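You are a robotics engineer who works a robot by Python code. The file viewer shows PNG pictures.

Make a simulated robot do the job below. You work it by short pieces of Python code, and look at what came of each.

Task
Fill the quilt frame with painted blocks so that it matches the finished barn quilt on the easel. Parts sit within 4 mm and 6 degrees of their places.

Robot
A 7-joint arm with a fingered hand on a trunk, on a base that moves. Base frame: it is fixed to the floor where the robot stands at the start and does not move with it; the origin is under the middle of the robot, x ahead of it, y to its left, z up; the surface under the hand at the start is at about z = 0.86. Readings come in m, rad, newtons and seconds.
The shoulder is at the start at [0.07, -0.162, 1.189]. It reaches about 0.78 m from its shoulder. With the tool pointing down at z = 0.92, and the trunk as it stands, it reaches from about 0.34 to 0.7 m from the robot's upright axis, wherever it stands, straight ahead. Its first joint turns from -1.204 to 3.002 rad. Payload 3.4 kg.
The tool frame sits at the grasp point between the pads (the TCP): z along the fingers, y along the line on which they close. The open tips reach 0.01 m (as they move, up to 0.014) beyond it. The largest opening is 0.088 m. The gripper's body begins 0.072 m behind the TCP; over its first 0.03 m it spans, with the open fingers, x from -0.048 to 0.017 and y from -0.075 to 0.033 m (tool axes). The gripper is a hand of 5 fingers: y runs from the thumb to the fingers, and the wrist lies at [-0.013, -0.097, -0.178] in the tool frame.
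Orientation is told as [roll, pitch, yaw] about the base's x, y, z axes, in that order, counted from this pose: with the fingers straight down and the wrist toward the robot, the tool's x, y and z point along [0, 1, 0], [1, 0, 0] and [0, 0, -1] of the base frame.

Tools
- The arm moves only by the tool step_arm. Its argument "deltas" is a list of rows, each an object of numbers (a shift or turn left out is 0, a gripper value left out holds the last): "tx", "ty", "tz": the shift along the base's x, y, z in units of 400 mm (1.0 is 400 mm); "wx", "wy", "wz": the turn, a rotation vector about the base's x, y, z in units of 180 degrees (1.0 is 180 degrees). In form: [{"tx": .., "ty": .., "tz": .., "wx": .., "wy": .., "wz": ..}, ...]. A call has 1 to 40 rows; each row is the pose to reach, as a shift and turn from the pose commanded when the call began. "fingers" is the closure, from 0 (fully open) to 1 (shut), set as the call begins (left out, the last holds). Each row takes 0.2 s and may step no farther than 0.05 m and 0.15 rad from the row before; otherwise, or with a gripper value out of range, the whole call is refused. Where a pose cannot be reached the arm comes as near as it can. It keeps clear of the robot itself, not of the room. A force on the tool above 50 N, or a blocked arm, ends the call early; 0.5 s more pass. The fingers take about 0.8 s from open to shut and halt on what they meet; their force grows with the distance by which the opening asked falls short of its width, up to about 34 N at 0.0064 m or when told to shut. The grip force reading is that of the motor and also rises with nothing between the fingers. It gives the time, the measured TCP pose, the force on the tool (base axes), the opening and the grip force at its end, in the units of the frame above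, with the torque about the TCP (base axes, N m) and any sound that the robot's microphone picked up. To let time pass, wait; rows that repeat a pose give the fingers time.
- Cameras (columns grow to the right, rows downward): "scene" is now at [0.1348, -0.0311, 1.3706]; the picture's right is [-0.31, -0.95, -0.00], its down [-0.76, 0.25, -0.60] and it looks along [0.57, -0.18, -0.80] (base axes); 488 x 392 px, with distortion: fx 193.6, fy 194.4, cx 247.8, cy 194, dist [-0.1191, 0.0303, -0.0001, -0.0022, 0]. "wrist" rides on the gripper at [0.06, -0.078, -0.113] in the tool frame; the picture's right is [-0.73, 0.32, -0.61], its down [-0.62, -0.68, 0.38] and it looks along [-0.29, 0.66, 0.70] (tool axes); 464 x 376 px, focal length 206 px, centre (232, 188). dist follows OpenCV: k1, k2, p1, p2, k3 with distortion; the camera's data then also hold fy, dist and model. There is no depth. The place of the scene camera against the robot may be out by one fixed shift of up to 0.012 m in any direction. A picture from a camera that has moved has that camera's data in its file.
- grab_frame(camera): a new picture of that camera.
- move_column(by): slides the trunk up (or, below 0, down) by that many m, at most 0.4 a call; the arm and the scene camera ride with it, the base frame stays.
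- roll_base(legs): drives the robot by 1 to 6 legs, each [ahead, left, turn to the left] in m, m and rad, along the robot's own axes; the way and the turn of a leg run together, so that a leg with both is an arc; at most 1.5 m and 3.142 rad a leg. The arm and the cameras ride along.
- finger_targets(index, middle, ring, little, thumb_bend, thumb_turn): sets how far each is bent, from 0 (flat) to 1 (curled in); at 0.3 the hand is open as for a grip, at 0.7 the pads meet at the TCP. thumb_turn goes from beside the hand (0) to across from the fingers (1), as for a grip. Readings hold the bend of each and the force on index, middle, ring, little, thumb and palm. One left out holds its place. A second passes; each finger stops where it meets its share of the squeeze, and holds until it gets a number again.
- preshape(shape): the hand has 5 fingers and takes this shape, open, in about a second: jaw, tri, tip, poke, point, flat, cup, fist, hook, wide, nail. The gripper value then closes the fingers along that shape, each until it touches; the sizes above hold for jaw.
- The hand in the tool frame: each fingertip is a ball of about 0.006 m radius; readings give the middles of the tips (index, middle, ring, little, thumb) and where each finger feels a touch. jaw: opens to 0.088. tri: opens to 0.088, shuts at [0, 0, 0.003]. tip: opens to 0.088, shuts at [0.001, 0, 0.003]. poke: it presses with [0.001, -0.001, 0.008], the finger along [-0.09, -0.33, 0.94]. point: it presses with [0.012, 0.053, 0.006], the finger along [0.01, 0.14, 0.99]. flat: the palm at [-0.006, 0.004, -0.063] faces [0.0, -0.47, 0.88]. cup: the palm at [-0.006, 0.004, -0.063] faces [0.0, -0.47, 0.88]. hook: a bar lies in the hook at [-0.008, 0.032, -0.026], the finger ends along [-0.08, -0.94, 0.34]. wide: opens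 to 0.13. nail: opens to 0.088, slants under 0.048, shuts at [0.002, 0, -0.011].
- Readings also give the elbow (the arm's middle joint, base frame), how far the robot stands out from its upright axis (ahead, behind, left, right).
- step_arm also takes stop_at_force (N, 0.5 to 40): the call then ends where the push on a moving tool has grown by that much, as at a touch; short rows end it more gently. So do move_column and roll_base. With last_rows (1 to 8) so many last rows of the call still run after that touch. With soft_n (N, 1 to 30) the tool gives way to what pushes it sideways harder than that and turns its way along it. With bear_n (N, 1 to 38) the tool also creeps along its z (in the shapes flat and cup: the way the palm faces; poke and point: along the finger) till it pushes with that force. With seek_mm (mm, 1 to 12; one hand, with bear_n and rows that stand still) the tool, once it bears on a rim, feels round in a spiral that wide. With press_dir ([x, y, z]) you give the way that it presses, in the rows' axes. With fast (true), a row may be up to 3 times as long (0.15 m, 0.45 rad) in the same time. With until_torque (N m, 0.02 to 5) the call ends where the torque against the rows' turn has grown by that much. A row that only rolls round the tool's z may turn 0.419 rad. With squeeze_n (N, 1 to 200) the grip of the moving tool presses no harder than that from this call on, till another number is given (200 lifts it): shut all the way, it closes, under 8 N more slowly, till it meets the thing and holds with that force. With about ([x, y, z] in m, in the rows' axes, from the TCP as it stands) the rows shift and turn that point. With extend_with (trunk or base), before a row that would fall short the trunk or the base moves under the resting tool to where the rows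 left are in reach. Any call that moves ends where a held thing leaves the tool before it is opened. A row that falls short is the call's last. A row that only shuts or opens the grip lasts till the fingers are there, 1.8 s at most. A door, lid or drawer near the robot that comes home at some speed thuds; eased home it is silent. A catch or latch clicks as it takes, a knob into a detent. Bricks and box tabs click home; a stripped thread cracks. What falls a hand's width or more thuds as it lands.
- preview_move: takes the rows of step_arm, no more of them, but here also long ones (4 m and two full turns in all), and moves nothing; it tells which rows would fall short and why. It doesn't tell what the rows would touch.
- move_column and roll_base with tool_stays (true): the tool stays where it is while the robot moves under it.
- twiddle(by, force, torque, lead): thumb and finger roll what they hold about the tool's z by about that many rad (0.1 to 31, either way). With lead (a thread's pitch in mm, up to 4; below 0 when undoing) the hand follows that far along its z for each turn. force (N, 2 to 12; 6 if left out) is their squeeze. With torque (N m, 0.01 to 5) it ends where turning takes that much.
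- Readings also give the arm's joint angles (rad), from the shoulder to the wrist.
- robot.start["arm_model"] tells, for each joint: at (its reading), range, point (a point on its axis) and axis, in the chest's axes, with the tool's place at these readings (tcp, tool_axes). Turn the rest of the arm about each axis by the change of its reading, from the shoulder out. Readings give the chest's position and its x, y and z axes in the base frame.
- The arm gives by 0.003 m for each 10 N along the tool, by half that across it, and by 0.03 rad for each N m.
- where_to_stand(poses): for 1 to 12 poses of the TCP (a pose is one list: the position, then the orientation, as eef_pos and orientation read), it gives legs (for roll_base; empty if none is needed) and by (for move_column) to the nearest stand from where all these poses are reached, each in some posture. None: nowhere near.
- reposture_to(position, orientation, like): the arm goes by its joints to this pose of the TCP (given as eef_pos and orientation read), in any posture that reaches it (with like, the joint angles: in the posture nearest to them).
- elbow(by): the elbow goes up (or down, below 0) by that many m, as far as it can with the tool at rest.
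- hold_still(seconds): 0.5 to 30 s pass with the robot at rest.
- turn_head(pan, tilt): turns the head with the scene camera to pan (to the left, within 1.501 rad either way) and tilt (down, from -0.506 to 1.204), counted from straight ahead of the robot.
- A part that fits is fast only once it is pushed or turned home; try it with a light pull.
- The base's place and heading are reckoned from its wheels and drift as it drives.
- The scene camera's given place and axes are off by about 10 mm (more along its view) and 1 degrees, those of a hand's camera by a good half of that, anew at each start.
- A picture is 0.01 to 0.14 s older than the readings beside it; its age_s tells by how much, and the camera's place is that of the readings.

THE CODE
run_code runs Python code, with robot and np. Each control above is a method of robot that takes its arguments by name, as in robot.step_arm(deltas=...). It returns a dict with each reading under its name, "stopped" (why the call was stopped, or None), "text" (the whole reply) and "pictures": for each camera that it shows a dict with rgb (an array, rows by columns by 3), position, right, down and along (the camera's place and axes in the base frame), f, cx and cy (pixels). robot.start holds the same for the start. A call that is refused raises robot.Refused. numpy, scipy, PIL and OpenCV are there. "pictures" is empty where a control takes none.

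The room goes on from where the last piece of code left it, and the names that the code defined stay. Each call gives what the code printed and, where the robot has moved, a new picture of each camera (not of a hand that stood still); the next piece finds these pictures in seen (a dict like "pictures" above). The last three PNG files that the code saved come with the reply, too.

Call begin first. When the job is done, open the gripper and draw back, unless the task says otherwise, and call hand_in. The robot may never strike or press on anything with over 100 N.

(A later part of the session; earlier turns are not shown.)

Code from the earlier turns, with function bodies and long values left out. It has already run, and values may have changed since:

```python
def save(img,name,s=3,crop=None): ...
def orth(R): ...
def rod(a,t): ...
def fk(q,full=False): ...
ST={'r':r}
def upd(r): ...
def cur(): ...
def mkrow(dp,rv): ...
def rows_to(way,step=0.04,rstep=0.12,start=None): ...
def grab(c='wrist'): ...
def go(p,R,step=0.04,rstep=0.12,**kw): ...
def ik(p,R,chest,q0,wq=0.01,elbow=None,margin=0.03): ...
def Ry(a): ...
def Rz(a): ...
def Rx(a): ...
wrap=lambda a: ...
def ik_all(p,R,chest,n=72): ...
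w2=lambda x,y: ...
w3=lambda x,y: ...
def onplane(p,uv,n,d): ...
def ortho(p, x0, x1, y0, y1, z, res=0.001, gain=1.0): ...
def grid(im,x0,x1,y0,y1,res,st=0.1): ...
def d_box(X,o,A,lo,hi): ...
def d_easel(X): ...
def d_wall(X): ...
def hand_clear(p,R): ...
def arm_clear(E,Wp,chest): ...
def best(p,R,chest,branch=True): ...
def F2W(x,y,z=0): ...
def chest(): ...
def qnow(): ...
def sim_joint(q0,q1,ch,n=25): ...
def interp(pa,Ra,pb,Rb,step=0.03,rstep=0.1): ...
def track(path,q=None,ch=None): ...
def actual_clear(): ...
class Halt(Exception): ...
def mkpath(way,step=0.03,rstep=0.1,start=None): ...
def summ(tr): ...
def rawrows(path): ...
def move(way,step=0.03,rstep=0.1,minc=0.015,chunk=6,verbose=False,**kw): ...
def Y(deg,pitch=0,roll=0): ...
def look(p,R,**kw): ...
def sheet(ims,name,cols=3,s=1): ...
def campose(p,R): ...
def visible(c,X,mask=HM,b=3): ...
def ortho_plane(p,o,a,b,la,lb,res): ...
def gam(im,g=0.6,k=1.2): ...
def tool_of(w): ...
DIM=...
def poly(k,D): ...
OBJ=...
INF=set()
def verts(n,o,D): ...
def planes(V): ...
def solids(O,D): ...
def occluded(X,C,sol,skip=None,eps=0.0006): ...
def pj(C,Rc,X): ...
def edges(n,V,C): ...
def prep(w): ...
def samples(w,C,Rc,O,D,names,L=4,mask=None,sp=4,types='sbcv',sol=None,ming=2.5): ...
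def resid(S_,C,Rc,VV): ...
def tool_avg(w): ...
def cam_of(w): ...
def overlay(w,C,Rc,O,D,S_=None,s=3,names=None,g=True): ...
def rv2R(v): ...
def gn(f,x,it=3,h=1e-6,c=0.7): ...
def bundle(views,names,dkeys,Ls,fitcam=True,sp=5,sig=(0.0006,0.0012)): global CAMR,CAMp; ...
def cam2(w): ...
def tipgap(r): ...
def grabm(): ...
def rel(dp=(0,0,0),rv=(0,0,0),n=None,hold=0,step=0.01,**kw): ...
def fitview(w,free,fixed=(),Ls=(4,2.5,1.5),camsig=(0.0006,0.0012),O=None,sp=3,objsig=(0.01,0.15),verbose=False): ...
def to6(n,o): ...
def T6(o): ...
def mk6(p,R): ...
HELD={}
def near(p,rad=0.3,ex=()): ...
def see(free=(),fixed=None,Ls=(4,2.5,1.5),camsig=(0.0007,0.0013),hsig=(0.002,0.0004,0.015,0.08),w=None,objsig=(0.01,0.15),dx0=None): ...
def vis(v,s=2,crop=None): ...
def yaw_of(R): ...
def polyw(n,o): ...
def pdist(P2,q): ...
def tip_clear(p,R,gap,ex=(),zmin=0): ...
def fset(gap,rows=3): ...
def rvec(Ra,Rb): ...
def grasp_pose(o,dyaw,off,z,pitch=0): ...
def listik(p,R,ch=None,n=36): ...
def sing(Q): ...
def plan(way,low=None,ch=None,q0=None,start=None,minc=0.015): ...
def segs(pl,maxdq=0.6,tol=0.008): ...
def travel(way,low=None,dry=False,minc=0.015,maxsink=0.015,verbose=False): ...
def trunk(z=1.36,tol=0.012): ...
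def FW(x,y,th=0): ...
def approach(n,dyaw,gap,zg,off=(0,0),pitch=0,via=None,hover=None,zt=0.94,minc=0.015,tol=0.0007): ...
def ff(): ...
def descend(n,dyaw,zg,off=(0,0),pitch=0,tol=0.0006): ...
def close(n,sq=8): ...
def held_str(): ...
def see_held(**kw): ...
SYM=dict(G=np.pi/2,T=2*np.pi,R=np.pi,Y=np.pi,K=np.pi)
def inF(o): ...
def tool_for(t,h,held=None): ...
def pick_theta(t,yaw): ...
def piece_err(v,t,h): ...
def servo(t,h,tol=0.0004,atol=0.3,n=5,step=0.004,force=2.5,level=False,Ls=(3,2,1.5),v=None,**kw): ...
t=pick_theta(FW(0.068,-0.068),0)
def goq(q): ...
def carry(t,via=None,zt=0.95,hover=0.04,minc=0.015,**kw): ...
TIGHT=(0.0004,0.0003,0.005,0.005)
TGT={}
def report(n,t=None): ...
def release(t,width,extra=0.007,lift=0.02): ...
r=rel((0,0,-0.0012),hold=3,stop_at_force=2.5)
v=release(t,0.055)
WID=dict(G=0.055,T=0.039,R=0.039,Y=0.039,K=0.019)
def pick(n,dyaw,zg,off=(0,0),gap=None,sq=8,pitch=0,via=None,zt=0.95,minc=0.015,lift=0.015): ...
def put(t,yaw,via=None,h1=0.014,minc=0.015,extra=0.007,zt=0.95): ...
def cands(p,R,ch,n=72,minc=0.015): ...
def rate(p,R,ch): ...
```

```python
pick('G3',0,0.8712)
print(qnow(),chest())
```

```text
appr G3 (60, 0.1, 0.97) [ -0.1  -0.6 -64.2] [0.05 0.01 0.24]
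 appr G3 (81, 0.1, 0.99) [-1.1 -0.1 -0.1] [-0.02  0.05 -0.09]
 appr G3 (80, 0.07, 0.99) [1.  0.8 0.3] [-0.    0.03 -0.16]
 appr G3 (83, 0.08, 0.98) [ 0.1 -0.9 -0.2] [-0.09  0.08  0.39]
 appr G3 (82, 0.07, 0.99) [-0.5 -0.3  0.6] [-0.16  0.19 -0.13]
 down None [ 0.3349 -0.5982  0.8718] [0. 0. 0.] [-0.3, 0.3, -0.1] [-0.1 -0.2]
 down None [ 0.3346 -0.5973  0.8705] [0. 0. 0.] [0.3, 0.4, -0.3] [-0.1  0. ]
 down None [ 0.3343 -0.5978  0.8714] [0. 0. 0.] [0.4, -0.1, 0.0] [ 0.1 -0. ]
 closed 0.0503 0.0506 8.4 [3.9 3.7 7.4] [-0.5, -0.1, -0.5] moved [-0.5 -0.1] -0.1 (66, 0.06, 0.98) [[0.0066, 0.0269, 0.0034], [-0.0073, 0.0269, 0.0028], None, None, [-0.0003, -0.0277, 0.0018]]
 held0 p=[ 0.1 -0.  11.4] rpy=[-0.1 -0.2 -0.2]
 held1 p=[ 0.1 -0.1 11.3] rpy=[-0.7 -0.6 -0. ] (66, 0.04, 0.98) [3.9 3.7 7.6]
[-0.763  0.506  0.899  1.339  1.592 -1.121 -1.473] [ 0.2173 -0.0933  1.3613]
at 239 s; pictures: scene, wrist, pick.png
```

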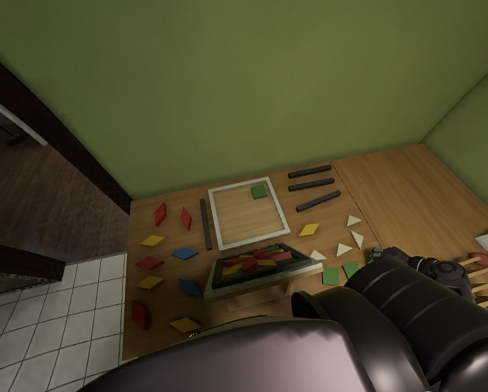

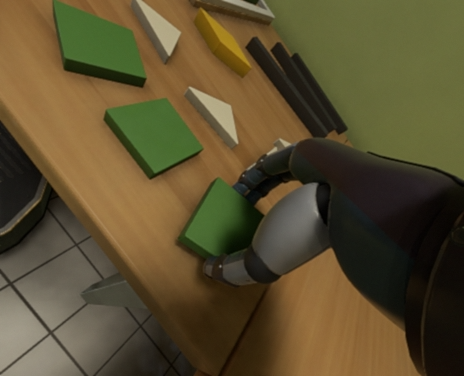

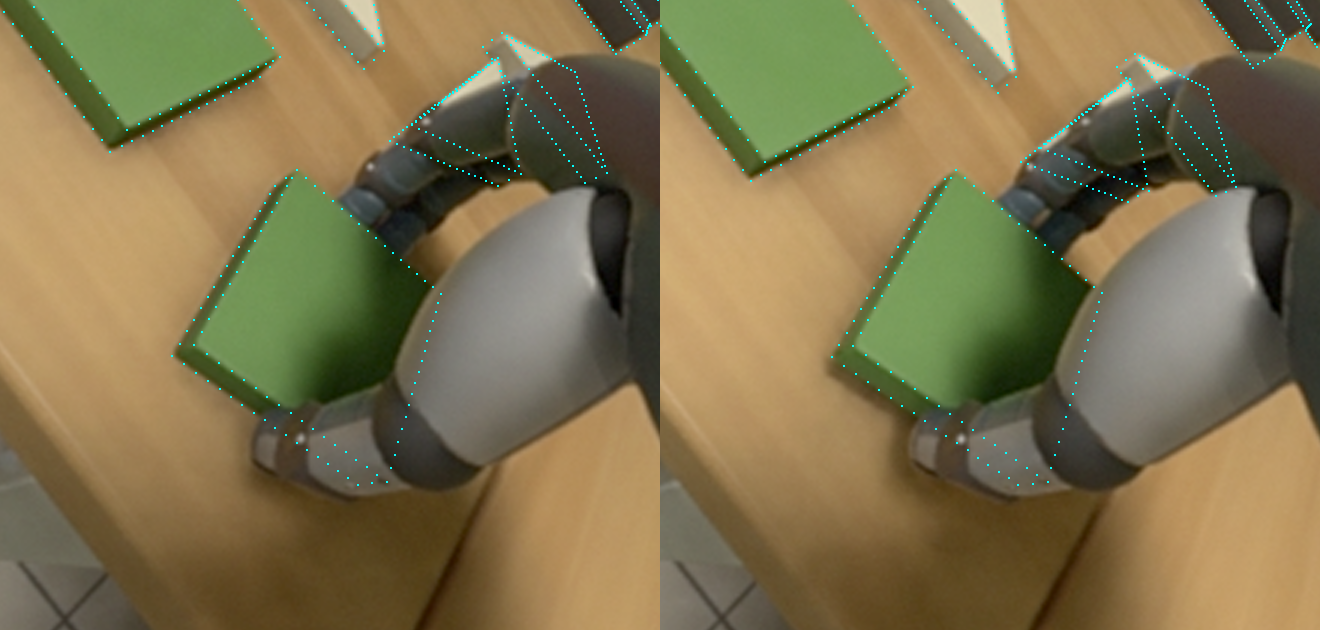

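```python
VR=(np.array([0.62,-0.46,0.96]),Y(5))
v=put(FW(0.0678,0.0678),0,via=[VR])
print(qnow(),chest())
```

```text
in hand change 0.2 1.2
  servo h=14.0 [ -0.3   0.2 -52. ] -0.17 tilt [0.5 0.3] (58, 0.24, 0.91) (351, 0.09, 0.93) [3.6 3.6 7.2] [0.2, 1.0, 0.3]
  servo h=14.0 [ 0.6 -1.9  0.2] 0.03 tilt [ 0.4 -0. ] (61, 0.27, 0.93) (272, 0.13, 0.89) [3.8 3.4 7.4] [0.0, -0.6, -0.1]
  servo h=14.0 [-0.2 -0.5 -0.6] 0.02 tilt [ 0.3 -0. ] (58, 0.28, 0.93) (275, 0.13, 0.89) [3.8 3.5 7.3] [1.5, -0.3, 0.1]
  servo h=2.0 [ -0.2  -0.5 -12.6] 0.02 tilt [ 0.3 -0. ] (58, 0.28, 0.93) (275, 0.13, 0.89) [3.8 3.5 7.3] [1.5, -0.3, 0.1]
  servo h=2.0 [0.3 1.2 0.4] -0.29 tilt [ 0.1 -0.1] (49, 0.24, 0.78) (240, 0.1, 0.99) [3.7 3.6 7.3] [-0.2, -0.1, 0.1]
  servo h=2.0 [-0.3 -0.4 -0.4] 0.29 tilt [ 0.2 -0. ] (52, 0.26, 0.85) (237, 0.09, 0.96) [3.9 3.5 7.4] [0.1, -0.1, 0.0]
  servo h=0.1 [-0.3 -0.4 -2.3] 0.29 tilt [ 0.2 -0. ] (52, 0.26, 0.85) (237, 0.09, 0.96) [3.9 3.5 7.4] [0.1, -0.1, 0.0]
  servo h=0.1 [ 1.1 -0.5 -0.1] 0.14 tilt [ 0.3 -0. ] (51, 0.19, 0.92) (228, 0.11, 0.98) [4.  3.4 7.2] [-0.4, -0.2, -0.5]
  servo h=0.1 [-0.9  1.   0.1] -0.08 tilt [0.2 0. ] (48, 0.14, 0.83) (234, 0.11, 0.98) [4.  3.1 7.1] [0.0, 0.4, -0.5]
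  servo h=0.1 [-0.5 -0.3 -0.3] -0.01 tilt [0.3 0.1] (52, 0.12, 0.77) (231, 0.11, 0.98) [4.  3.1 7. ] [0.0, -0.1, -0.1]
  servo h=0.1 [-0.2  0.1  0.1] -0.18 tilt [ 0.2 -0. ] (56, 0.14, 0.91) (229, 0.11, 0.98) [3.9 3.1 7. ] [0.1, 0.8, -0.5]
 released G3: in frame [68.1 67.7] err [ 0.3  -0.06] mm 0.62 deg (55, 0.17, 0.91) [0.1 0.1 0. ] [0.6, 0.4, -0.1]
 lifted None G3: in frame [68.1 67.7] err [ 0.34 -0.13] mm 0.79 deg (62, 0.14, 0.95)
[ 1.002  0.482 -1.698  1.429  0.372 -0.962  1.503] [ 0.2202 -0.0916  1.3617]
at 264 s; pictures: scene, wrist, put.png
```

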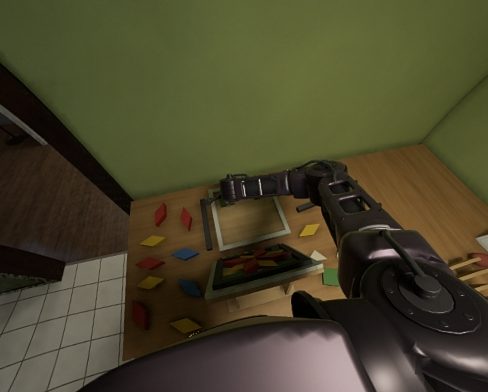

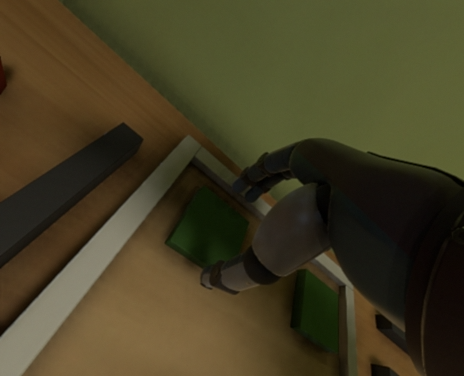

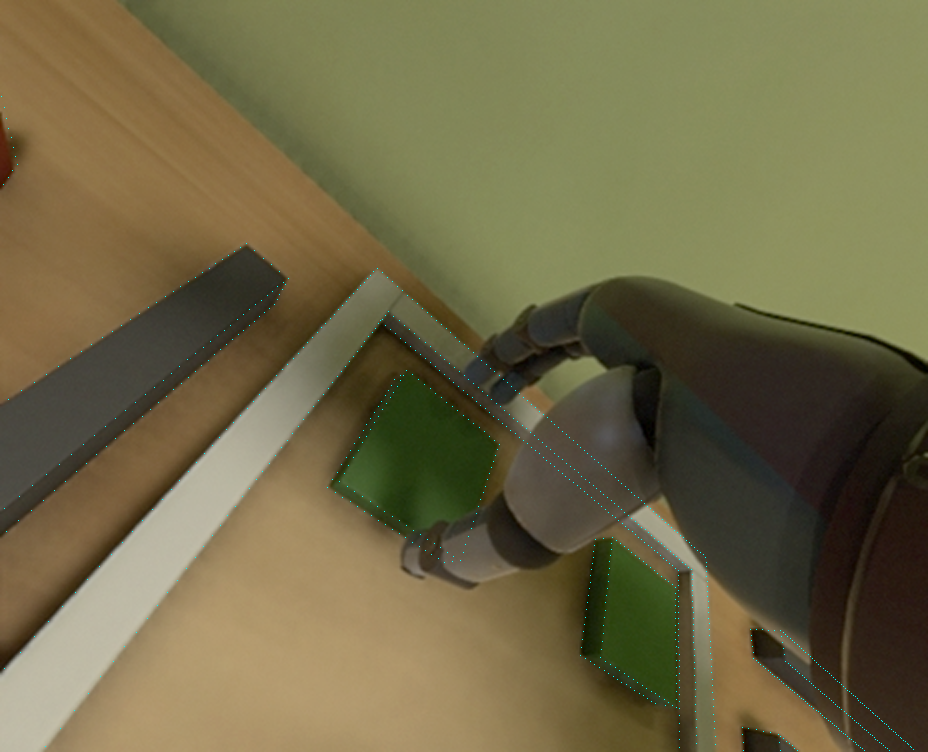

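```python
for x,y in ((-.0678,.0678),(-.0678,-.0678)):
    for yaw in (0,90):
        t=FW(x,y); R=Y(yaw-2.7); p=np.r_[t[:2],0.883]; print(x,y,yaw,np.round(hand_clear(p,R),3),*rate(p,R,chest()))
pick('G2',0,0.8712,via=[VR])
```

```text
-0.0678 0.0678 0 [0.025 0.179] (1.13, [1.2, 0.4, -2.3, 1.9, 0.2, -1.2, 2.2]) (0.54, [1.4, 0.4, -2.4, 2.1, 0.3, -1.3, 2.3])
-0.0678 0.0678 90 [0.051 0.168] (0.0, [0.9, 0.7, -1.7, 1.5, 1.6, -0.5, -1.0]) (0.0, [1.1, 0.8, -1.8, 1.7, 1.6, -0.6, -0.8])
-0.0678 -0.0678 0 [0.025 0.179] (0.96, [1.1, 0.9, -2.1, 1.9, -0.0, -0.9, 2.0]) (0.18, [1.2, 1.0, -2.1, 2.1, 0.1, -1.0, 1.8])
-0.0678 -0.0678 90 [0.076 0.168] (0.0, [1.1, 0.9, -2.0, 1.4, 2.4, -0.5, -1.7]) (0.0, [1.3, 1.0, -2.1, 1.7, 2.3, -0.5, -1.5])
 appr G2 (58, 0.09, 0.98) [ -0.4  -0.2 -64.5] [-0.05  0.11  0.06]
 appr G2 (80, 0.07, 0.99) [-0.6 -1.2  0.7] [-0.09  0.16  0.22]
 appr G2 (85, 0.09, 1.0) [-0.   1.1  0.2] [ 0.17 -0.41 -0.25]
 appr G2 (79, 0.06, 0.99) [ 0.1  0.1 -0.5] [-0.25  0.29  0.22]
 down None [ 0.3492 -0.5073  0.8706] [0.1 0.  0. ] [-0.2, 0.7, -0.2] [-0.  -0.1]
 down None [ 0.3491 -0.5084  0.8714] [0. 0. 0.] [0.4, -0.9, -0.5] [0. 0.]
 closed 0.051 0.0516 8.4 [3.9 3.9 7.7] [-0.4, 0.0, 0.1] moved [-0.4 -0. ] 0.0 (66, 0.05, 0.98) [[0.0065, 0.027, 0.0042], [-0.0074, 0.0265, 0.0036], None, None, [0.0004, -0.0284, 0.0028]]
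 held0 p=[ 0.2  0.  11.4] rpy=[-0.  -0.2 -0.3]
 held1 p=[ 0.4 -0.2 11.3] rpy=[ 0.3 -0.1 -0.3] (60, 0.1, 0.93) [3.9 3.8 7.7]
at 286 s; pictures: scene, wrist, pick.png
```

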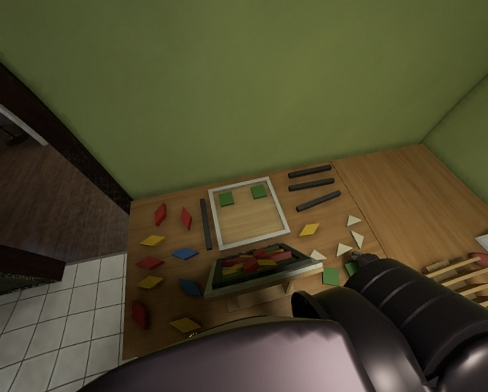

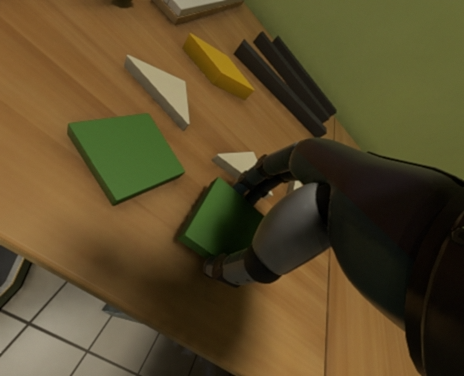

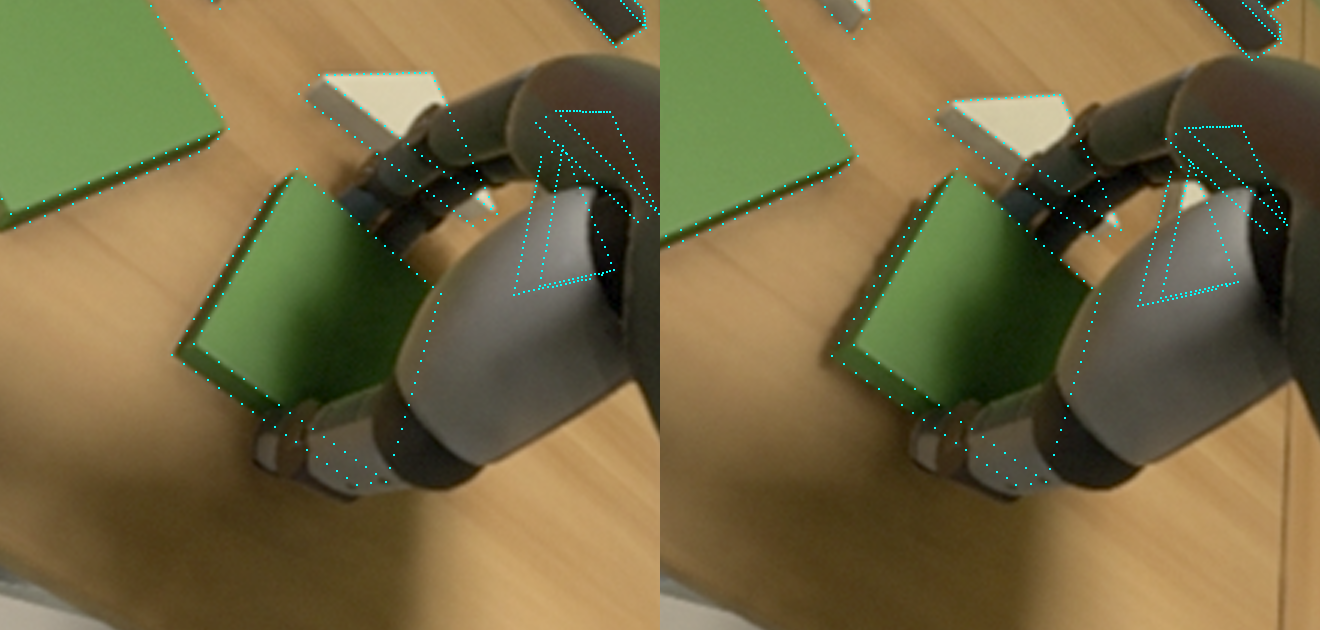

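```python
v=put(FW(-0.0678,0.0678),90,via=[VR,(np.array([0.66,-0.3,0.96]),Y(60))])
print(qnow(),chest(),actual_clear())
```

```text
in hand change 0.7 0.9
  servo h=14.0 [ -0.3   0.  -52. ] 0.04 tilt [0.4 0.2] (65, 0.13, 0.97) (352, 0.08, 0.99) [4.  3.4 7.1] [0.3, 0.5, -0.1]
  servo h=14.0 [ 0.3 -1.1 -1.4] -0.17 tilt [ 0.2 -0. ] (65, 0.09, 0.97) (278, 0.18, 0.88) [3.5 3.5 7.3] [0.1, 0.3, 0.0]
  servo h=14.0 [ 0.4  0.8 -0.7] -0.31 tilt [ 0.2 -0.1] (65, 0.09, 0.98) (281, 0.17, 0.88) [3.6 3.7 7.2] [-0.1, -0.8, -1.2]
  servo h=2.0 [  0.4   0.8 -12.7] -0.31 tilt [ 0.2 -0.1] (65, 0.09, 0.98) (281, 0.17, 0.88) [3.6 3.7 7.2] [-0.1, -0.8, -1.2]
  servo h=2.0 [-0.5  0.3  2. ] 0.07 tilt [0.1 0. ] (67, 0.09, 0.99) (239, 0.18, 0.96) [3.6 3.7 7.3] [-0.5, 0.1, 0.2]
  servo h=2.0 [-0.4  0.1  0.3] 0.05 tilt [ 0.1 -0. ] (67, 0.08, 0.99) (247, 0.17, 0.96) [3.7 3.8 7.3] [-0.6, 0.3, -0.1]
  servo h=0.1 [-0.4  0.1 -1.6] 0.05 tilt [ 0.1 -0. ] (67, 0.08, 0.99) (247, 0.17, 0.96) [3.7 3.8 7.3] [-0.6, 0.3, -0.1]
  servo h=0.1 [-0.  -0.6  0.1] 0.08 tilt [0.1 0. ] (66, 0.09, 0.98) (240, 0.2, 0.95) [3.6 3.7 7.4] [0.6, 0.5, -0.2]
  servo h=0.1 [ 0.3  0.1 -0.6] 0.05 tilt [ 0.1 -0.1] (66, 0.09, 0.97) (239, 0.19, 0.95) [3.6 3.6 7.3] [0.3, -0.9, -0.1]
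 released G2: in frame [-68.   67.8] err [-0.23  0.02] mm 0.36 deg (73, 0.1, 0.99) [0. 0. 0.] [0.1, 0.6, -0.4]
 lifted None G2: in frame [-67.9  67.7] err [-0.14 -0.08] mm 0.19 deg (82, 0.08, 1.0)
[ 0.845  0.731 -1.513  1.607  1.508 -0.674 -0.871] [ 0.2192 -0.0928  1.3615] (np.float64(0.0866638483273893), np.float64(0.060244813376526915), np.float64(0.1693773570717298))
at 309 s; pictures: scene, wrist, put.png
```

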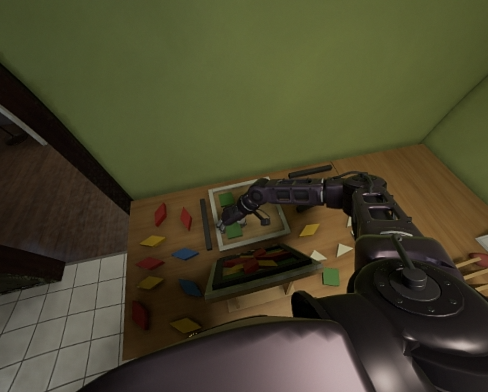

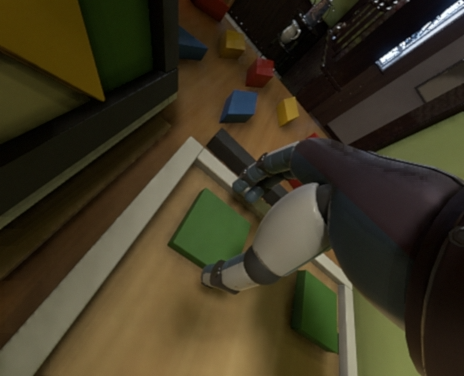

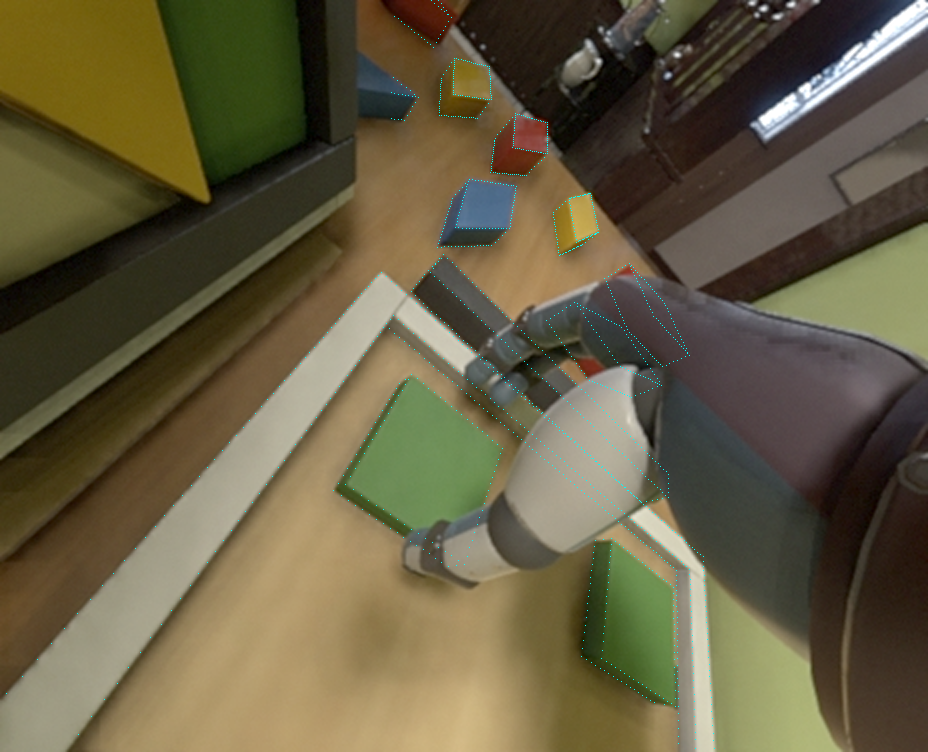

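```python
VR2=(np.array([0.58,-0.46,0.96]),Y(60))
pick('G1',90,0.8712,via=[(np.array([0.65,-0.3,0.96]),Y(70)),VR2])
v=put(FW(-0.0678,-0.0678),90,via=[VR2])
print(qnow(),chest(),actual_clear())
```

```text
appr G1 (60, 0.08, 1.0) [  0.   -0.2 -63.6] [-0.03  0.28  0.02]
 appr G1 (80, 0.09, 0.99) [-1.1  0.8 -0.7] [-0.23 -0.19  0.13]
 appr G1 (83, 0.11, 0.96) [-0.1 -0.6  0.3] [ 0.15 -0.22  0.23]
 down None [ 0.3612 -0.426   0.8717] [0.1 0.  0. ] [0.5, 0.1, -0.4] [-0.1  0.1]
 down None [ 0.361  -0.4246  0.8714] [0. 0. 0.] [0.0, -0.3, -0.1] [-0.1  0.1]
 closed 0.0507 0.0522 8.5 [3.3 4.1 7.5] [-0.1, 0.4, 0.0] moved [0.2 0.4] -0.3 (64, 0.07, 0.98) [[0.0067, 0.0281, 0.0039], [-0.0072, 0.0279, 0.0031], None, None, [-0.0003, -0.0265, 0.0031]]
 held0 p=[-0.8  0.5 11.4] rpy=[  0.1  -0.1 -90.6]
 held1 p=[-0.7  0.2 11.3] rpy=[ -0.1   0.2 -90.6] (63, 0.11, 0.98) [3.3 4.2 7.6]
 in hand change 0.3 1.4
  servo h=14.0 [ -0.4   0.7 -53.5] 0.01 tilt [0.1 0.4] (65, 0.15, 0.97) (370, 0.11, 0.95) [3.6 3.8 7.3] [-0.2, 0.3, 0.0]
  servo h=14.0 [-1.2  0.4 -0.5] -0.2 tilt [0.  0.3] (65, 0.18, 0.94) (436, 0.15, 0.94) [3.4 4.3 7.7] [-0.4, -0.9, 0.4]
  servo h=14.0 [ 1.  -0.4  1.2] -0.2 tilt [0.1 0.3] (65, 0.17, 0.95) (429, 0.15, 0.95) [3.4 4.3 7.7] [0.4, -0.2, 0.4]
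  servo h=14.0 [ 0.  -1.  -0.1] 0.92 tilt [0.2 0.3] (62, 0.19, 0.98) (438, 0.19, 0.91) [3.6 3.9 7.4] [0.5, 0.3, 0.7]
  servo h=14.0 [0.4 0.9 0.2] -0.46 tilt [0.2 0.4] (65, 0.14, 0.98) (439, 0.17, 0.94) [3.4 4.4 7.8] [0.3, 0.0, -0.1]
  servo h=2.0 [  0.4   0.9 -11.8] -0.46 tilt [0.2 0.4] (65, 0.14, 0.98) (439, 0.17, 0.94) [3.4 4.4 7.8] [0.3, 0.0, -0.1]
  servo h=2.0 [ 0.4 -0.2 -1.3] 0.02 tilt [0.2 0.5] (64, 0.18, 0.97) (430, 0.16, 0.98) [3.5 4.4 7.9] [-0.4, -0.2, 0.5]
  servo h=2.0 [ 0.2  0.4 -0.4] -0.0 tilt [0.3 0.5] (65, 0.14, 0.98) (431, 0.15, 0.97) [3.4 4.4 7.7] [0.5, 0.1, -0.3]
  servo h=0.1 [ 0.2  0.4 -2.3] -0.0 tilt [0.3 0.5] (65, 0.14, 0.98) (431, 0.15, 0.97) [3.4 4.4 7.7] [0.5, 0.1, -0.3]
  servo h=0.1 [0.3 0.1 0.1] 0.01 tilt [0.1 0.3] (64, 0.08, 0.98) (432, 0.17, 0.95) [3.5 4.4 7.9] [-1.1, 0.4, 1.5]
 released G1: in frame [-67.8 -68.1] err [ 0.02 -0.32] mm 0.15 deg (72, 0.09, 0.99) [0.1 0.  0. ] [0.2, -0.3, -0.3]
 lifted None G1: in frame [-67.8 -68.2] err [ 0.02 -0.42] mm -0.06 deg (73, 0.09, 1.0)
[ 0.443  0.888 -0.881  1.497  1.627 -1.021 -1.36 ] [ 0.22   -0.0924  1.3606] (np.float64(0.08848217552928314), np.float64(0.07924479366585306), np.float64(0.16604638539315308))
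at 350 s; pictures: scene, wrist, pick.png, put.png
```

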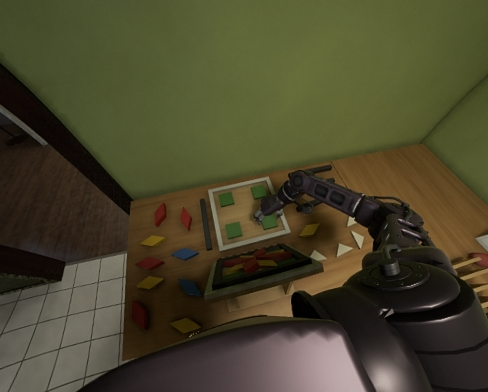

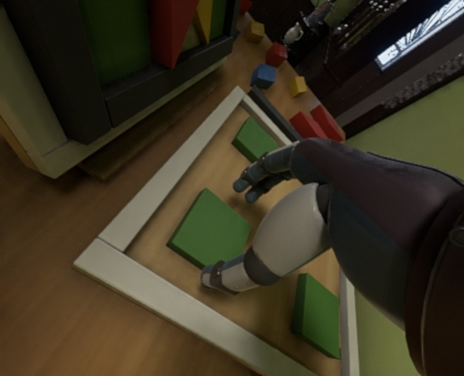

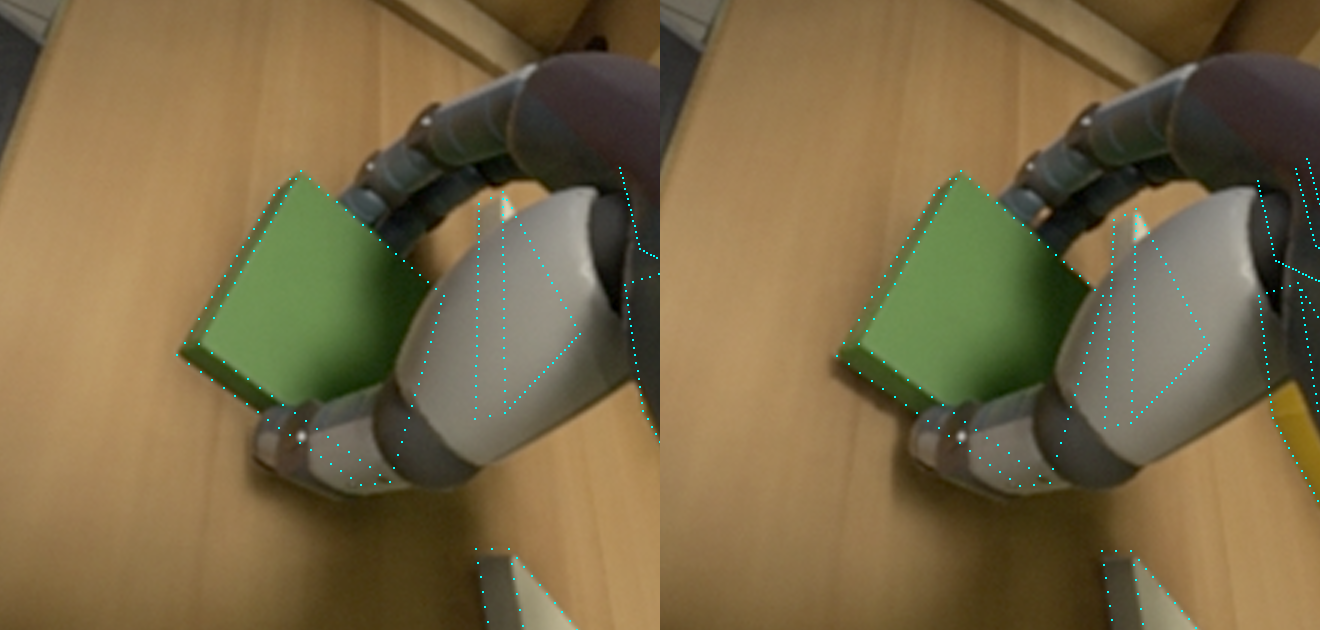

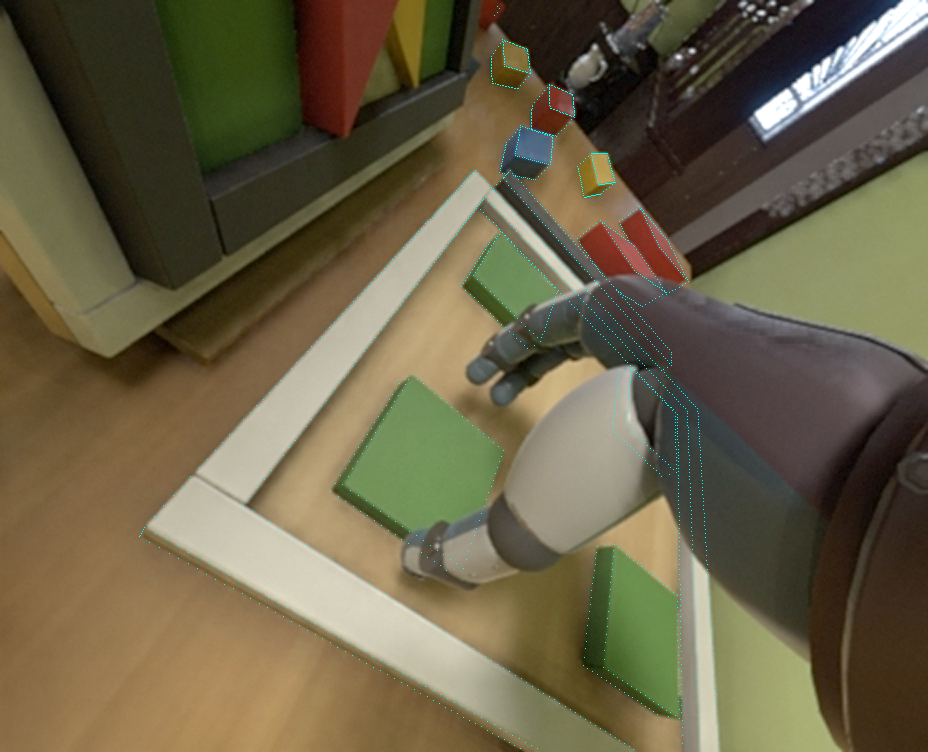

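```python
pick('T3',0,0.8712,off=(0,-0.002),gap=0.046,via=[(np.array([0.63,-0.42,0.96]),Y(45))])
print(qnow(),chest(),ST['r']['fingertips'])
```

```text
appr T3 (75, 0.04, 1.0) [  0.1  -0.3 -64.2] [-0.14  0.1  -0.07]
 appr T3 (62, 0.07, 0.98) [ 0.6 -0.4  1.1] [-0.11  0.05 -0.04]
 appr T3 (63, 0.06, 0.98) [-1.1  1.5 -0.4] [ 0.33 -0.06 -0.07]
 appr T3 (62, 0.08, 0.98) [-0.4 -0.3 -0.4] [0.01 0.04 0.21]
 down None [ 0.5175 -0.6112  0.8719] [0. 0. 0.] [-0.1, 0.6, 0.3] [0.  0.1]
 down None [ 0.519  -0.6129  0.8713] [0.1 0.  0.1] [0.1, -0.3, -0.4] [0. 0.]
 closed 0.0285 0.0301 7.7 [4.2 3.7 7.6] [-0.5, -0.1, 0.0] moved [ 0.9 -0.6] -1.1 (43, 0.12, 0.98) [[0.0053, 0.0164, 0.0024], [-0.0054, 0.0173, 0.0031], None, None, [0.0002, -0.0173, 0.0013]]
 held0 p=[-0.4  2.9 11.3] rpy=[-0.1  0.  -1.3]
 held1 p=[-0.2  2.6 11.2] rpy=[-0.6  0.9 -0.9] (44, 0.08, 0.98) [4.3 3.8 7.6]
[-0.323  0.66   0.6    1.251  1.239 -0.944 -0.918] [ 0.2185 -0.0934  1.3609] [[0.0074, 0.021, 0.0044], [-0.0081, 0.0205, 0.0025], [-0.0211, -0.0046, -0.055], [-0.0307, -0.0052, -0.0587], [-0.0001, -0.0213, 0.0025]]
at 368 s; pictures: scene, wrist, pick.png
```

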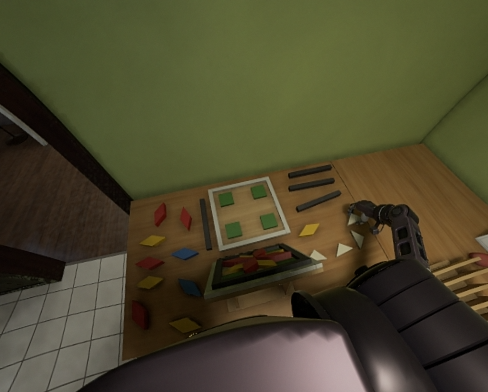

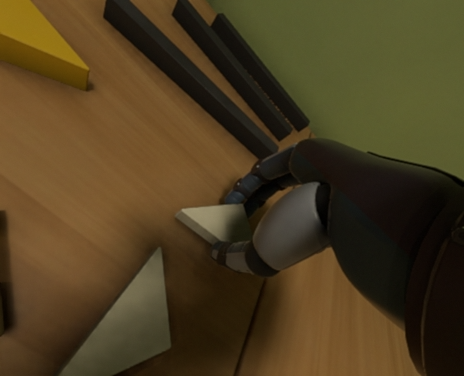

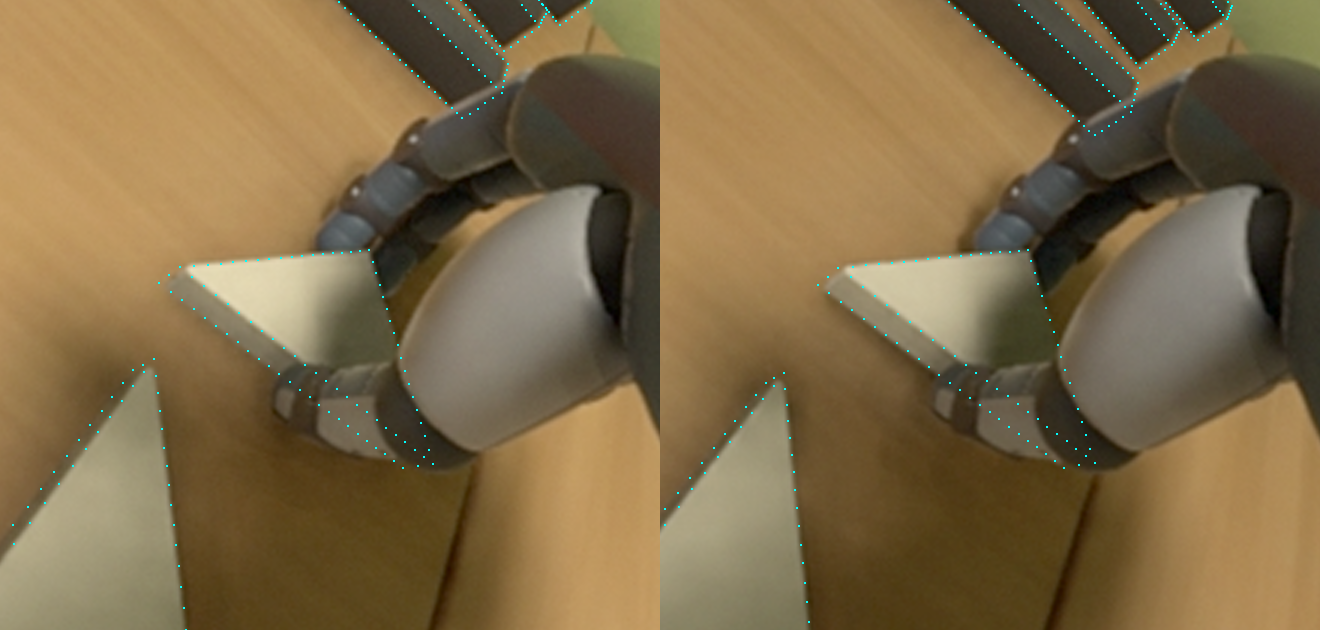

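```python
v=put(FW(0,-0.076,90),90,via=[(np.array([0.63,-0.44,0.96]),Y(45))],extra=0.001)
print(qnow(),chest(),actual_clear())
```

```text
in hand change 1.7 0.8
  servo h=14.0 [  0.5   2.  -52.1] -0.21 tilt [0.4 0. ] (41, 0.14, 0.98) (519, 0.18, 0.92) [5.2 5.1 7. ] [0.0, -0.3, -0.4]
  servo h=14.0 [0.6 0.8 0.5] -0.41 tilt [ 0.3 -0. ] (40, 0.04, 0.97) (694, 0.23, 0.91) [5.8 5.9 7.4] [-0.2, 0.0, 0.0]
  servo h=2.0 [  0.6   0.8 -11.5] -0.41 tilt [ 0.3 -0. ] (40, 0.04, 0.97) (694, 0.23, 0.91) [5.8 5.9 7.4] [-0.2, 0.0, 0.0]
  servo h=2.0 [-0.8  0.3 -0.8] -0.01 tilt [ 0.4 -0. ] (42, 0.14, 0.93) (692, 0.22, 0.89) [5.9 5.9 7.4] [0.5, 0.2, -1.1]
  STOP stopped in row 3: the force on the tool changed by as much as was asked; the commanded pose now lies on the row's line, as far along as the tool got [0.2, 0.5, -0.4] [-0.1 -0.4 -0.8]
Traceback (most recent call last):
  File "code58", line 2, in <module>
    v=put(FW(0,-0.076,90),90,via=[(np.array([0.63,-0.44,0.96]),Y(45))],extra=0.001)
  File "code50", line 23, in put
    if v.get('stopped'): raise Halt('touch')
                         ^^^^^^^^^^^^^^^^^^^
Halt: touch
at 381 s; pictures: scene, wrist
```

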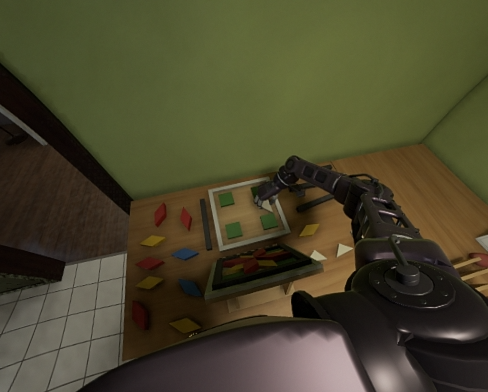

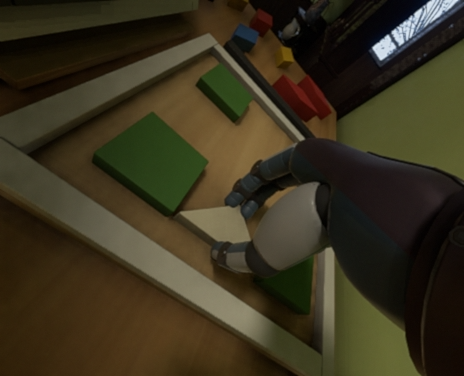

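```python
v=see(hsig=(0.003,0.0004,0.02,0.08)); print(v['h'][0]*1000,held_str(),ST['r']['fingertips'],ff(),v['info'])
HELD['p'],HELD['R']=v['h']; print(held_str())
t=pick_theta(FW(0,-0.076,90),90); print(piece_err(v,t,0))
save(vis(v,4,(100,100,340,330)),'a.png',1)
```

```text
[ 0.0668  0.7085 11.4411] p=[-0.3  2.8 11.3] rpy=[-0.3  0.3 -1.2] [[0.0079, 0.0193, 0.0042], [-0.0075, 0.0186, 0.0038], [-0.0215, -0.0037, -0.055], [-0.0307, -0.0052, -0.0587], [-0.0005, -0.0203, 0.0021]] [6.  5.9 7.5] {'K1': (83, 0.23, 0.99), 'F': (696, 0.25, 0.88), 'G2': (61, 0.17, 1.0), 'G1': (126, 0.12, 0.99), 'T3': (44, 0.07, 0.86), 'G4': (53, 0.41, 0.62)}
p=[ 0.1  0.7 11.4] rpy=[ 0.3  1.  -0.2]
(array([ 0.0005,  0.0001, -0.0031]), np.float64(-0.010751183243876028), array([ 0.6816, -0.3054,  0.8751]), array([-0.0085,  0.0122]))
at 381 s; pictures: a.png
```

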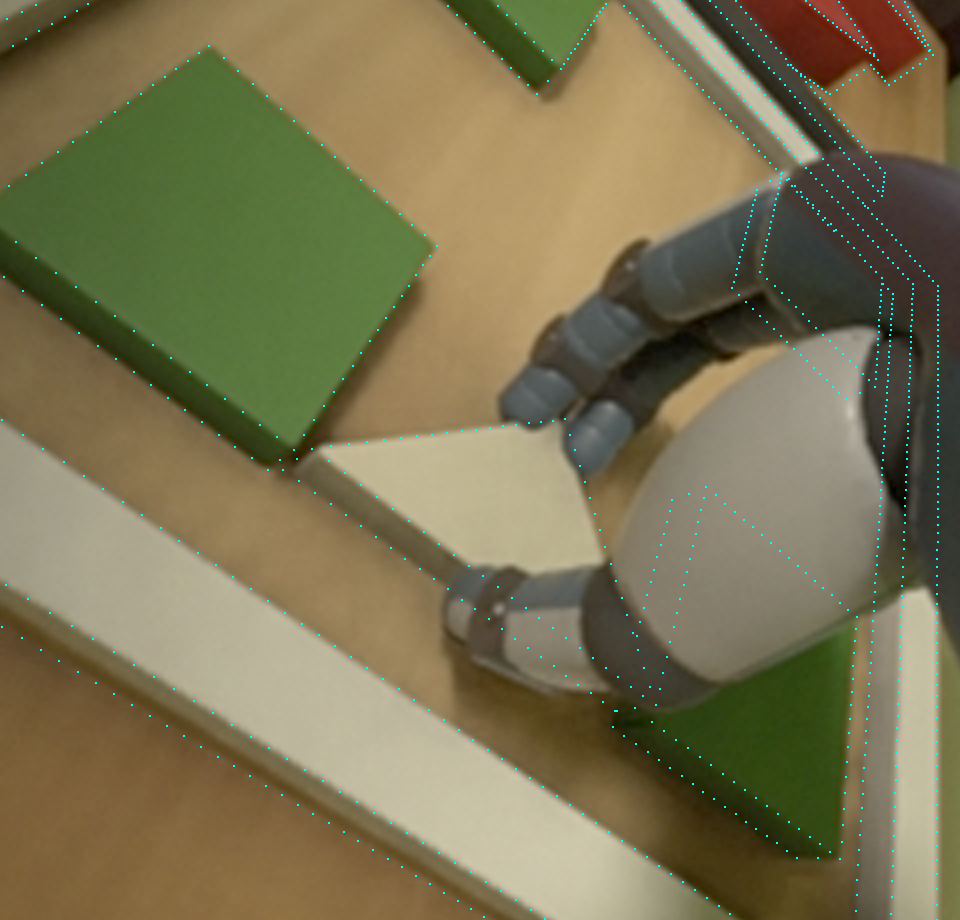

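```python
v=see(hsig=(0.004,0.004,0.1,0.08),Ls=(3,2,1.5,1.5)); HELD['p'],HELD['R']=v['h']; print(held_str(),v['sd'][-6:]*1000,v['info']['T3']); print(piece_err(v,t,0), verts('T3',v['O']['T3'],DIM)[:3,2])
r=upd(robot.hold_still(seconds=1)); print(r['force'],r.get('touch'),r['fingertips'])
save(vis(v,6,(160,170,290,290)),'a.png',1)
```

```text
p=[-0.3  1.9 14.1] rpy=[ 0.2  2.  -0. ] [ 0.6812  0.7923  1.1952 15.9457 29.7149 12.7263] (45, 0.05, 0.96)
(array([ 0.0001, -0.0011, -0.0005]), np.float64(-0.013397669142822366), array([ 0.6819, -0.3042,  0.8725]), array([-0.0251,  0.0124])) [0.872  0.8734 0.8725]
[0.2, -0.9, 0.3] [[0.0052, 0.0171, 0.0039], [-0.0044, 0.0166, 0.0047], None, None, [-0.0002, -0.0173, 0.0027]] [[0.0079, 0.0193, 0.0042], [-0.0075, 0.0186, 0.0038], [-0.0215, -0.0037, -0.055], [-0.0307, -0.0052, -0.0587], [-0.0005, -0.0203, 0.0021]]
at 382 s; pictures: scene, wrist, a.png
```

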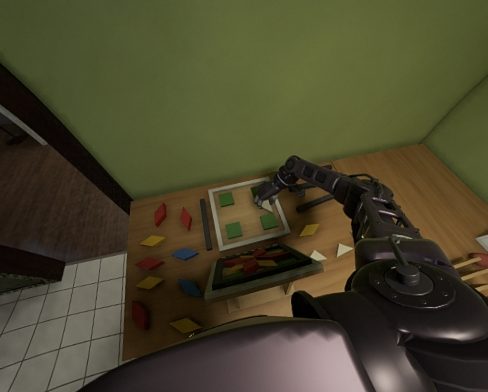

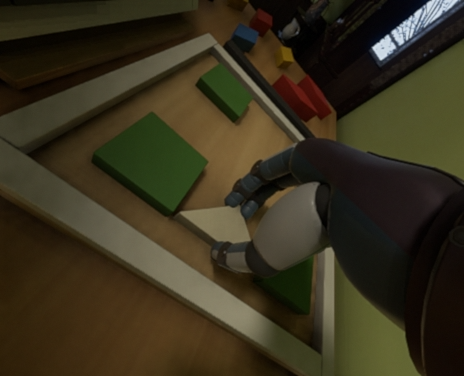

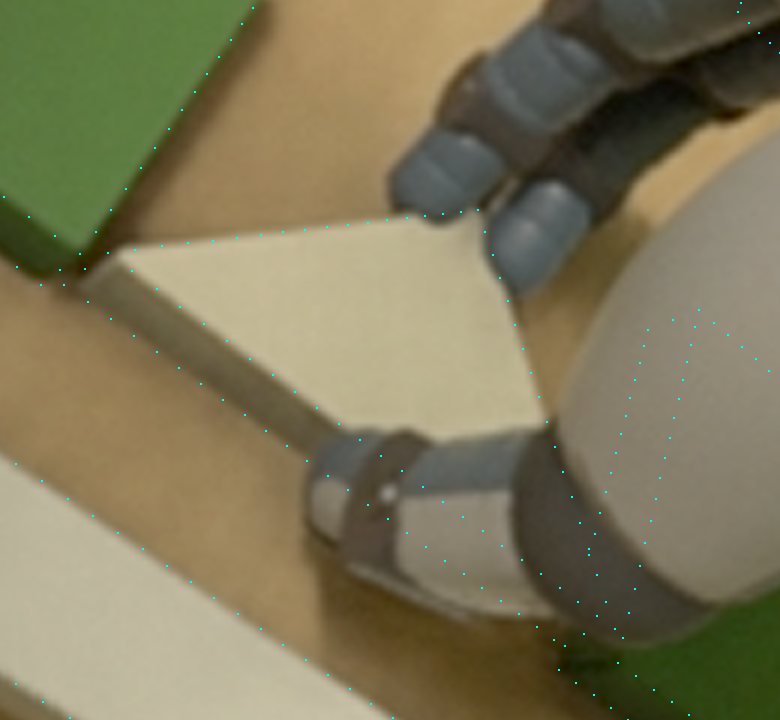

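```python
v=servo(t,0.0,tol=0.0004,atol=0.6,hsig=(0.001,0.0005,0.01,0.01),force=4,n=3)
v=release(t,0.039,0.001); save(vis(v,2),'put.png',1)
```

```text
servo h=0.0 [-0.1 -1.2 -0.4] -0.73 tilt [-1.5  0.7] (45, 0.05, 0.96) (697, 0.25, 0.87) [6.1 5.8 7.5] [0.2, -0.9, 0.3]
  servo h=0.0 [ 0.7 -0.4 -0.3] 0.13 tilt [-1.   0.5] (44, 0.1, 0.98) (699, 0.17, 0.92) [6.8 6.4 7.4] [-0.6, 0.2, 1.6]
  servo h=0.0 [-0.1 -0.5 -0.2] 0.52 tilt [-1.1  0.7] (45, 0.09, 0.98) (698, 0.24, 0.9) [6.8 6.1 7.5] [-0.3, 0.4, 1.7]
  servo h=0.0 [-0.8  0.2 -0.2] -0.06 tilt [-1.1  0.7] (45, 0.06, 0.98) (699, 0.25, 0.87) [6.7 6.3 7.5] [0.1, -0.6, 0.9]
 released T3: in frame [  1.2 -76.5] err [ 1.15 -0.54] mm -0.41 deg (58, 0.06, 0.98) [0.1 0.  0.1] [0.4, -0.1, 0.2]
 lifted None T3: in frame [  1.2 -76.6] err [ 1.23 -0.6 ] mm -0.60 deg (62, 0.08, 0.98)
at 388 s; pictures: scene, wrist, put.png
```

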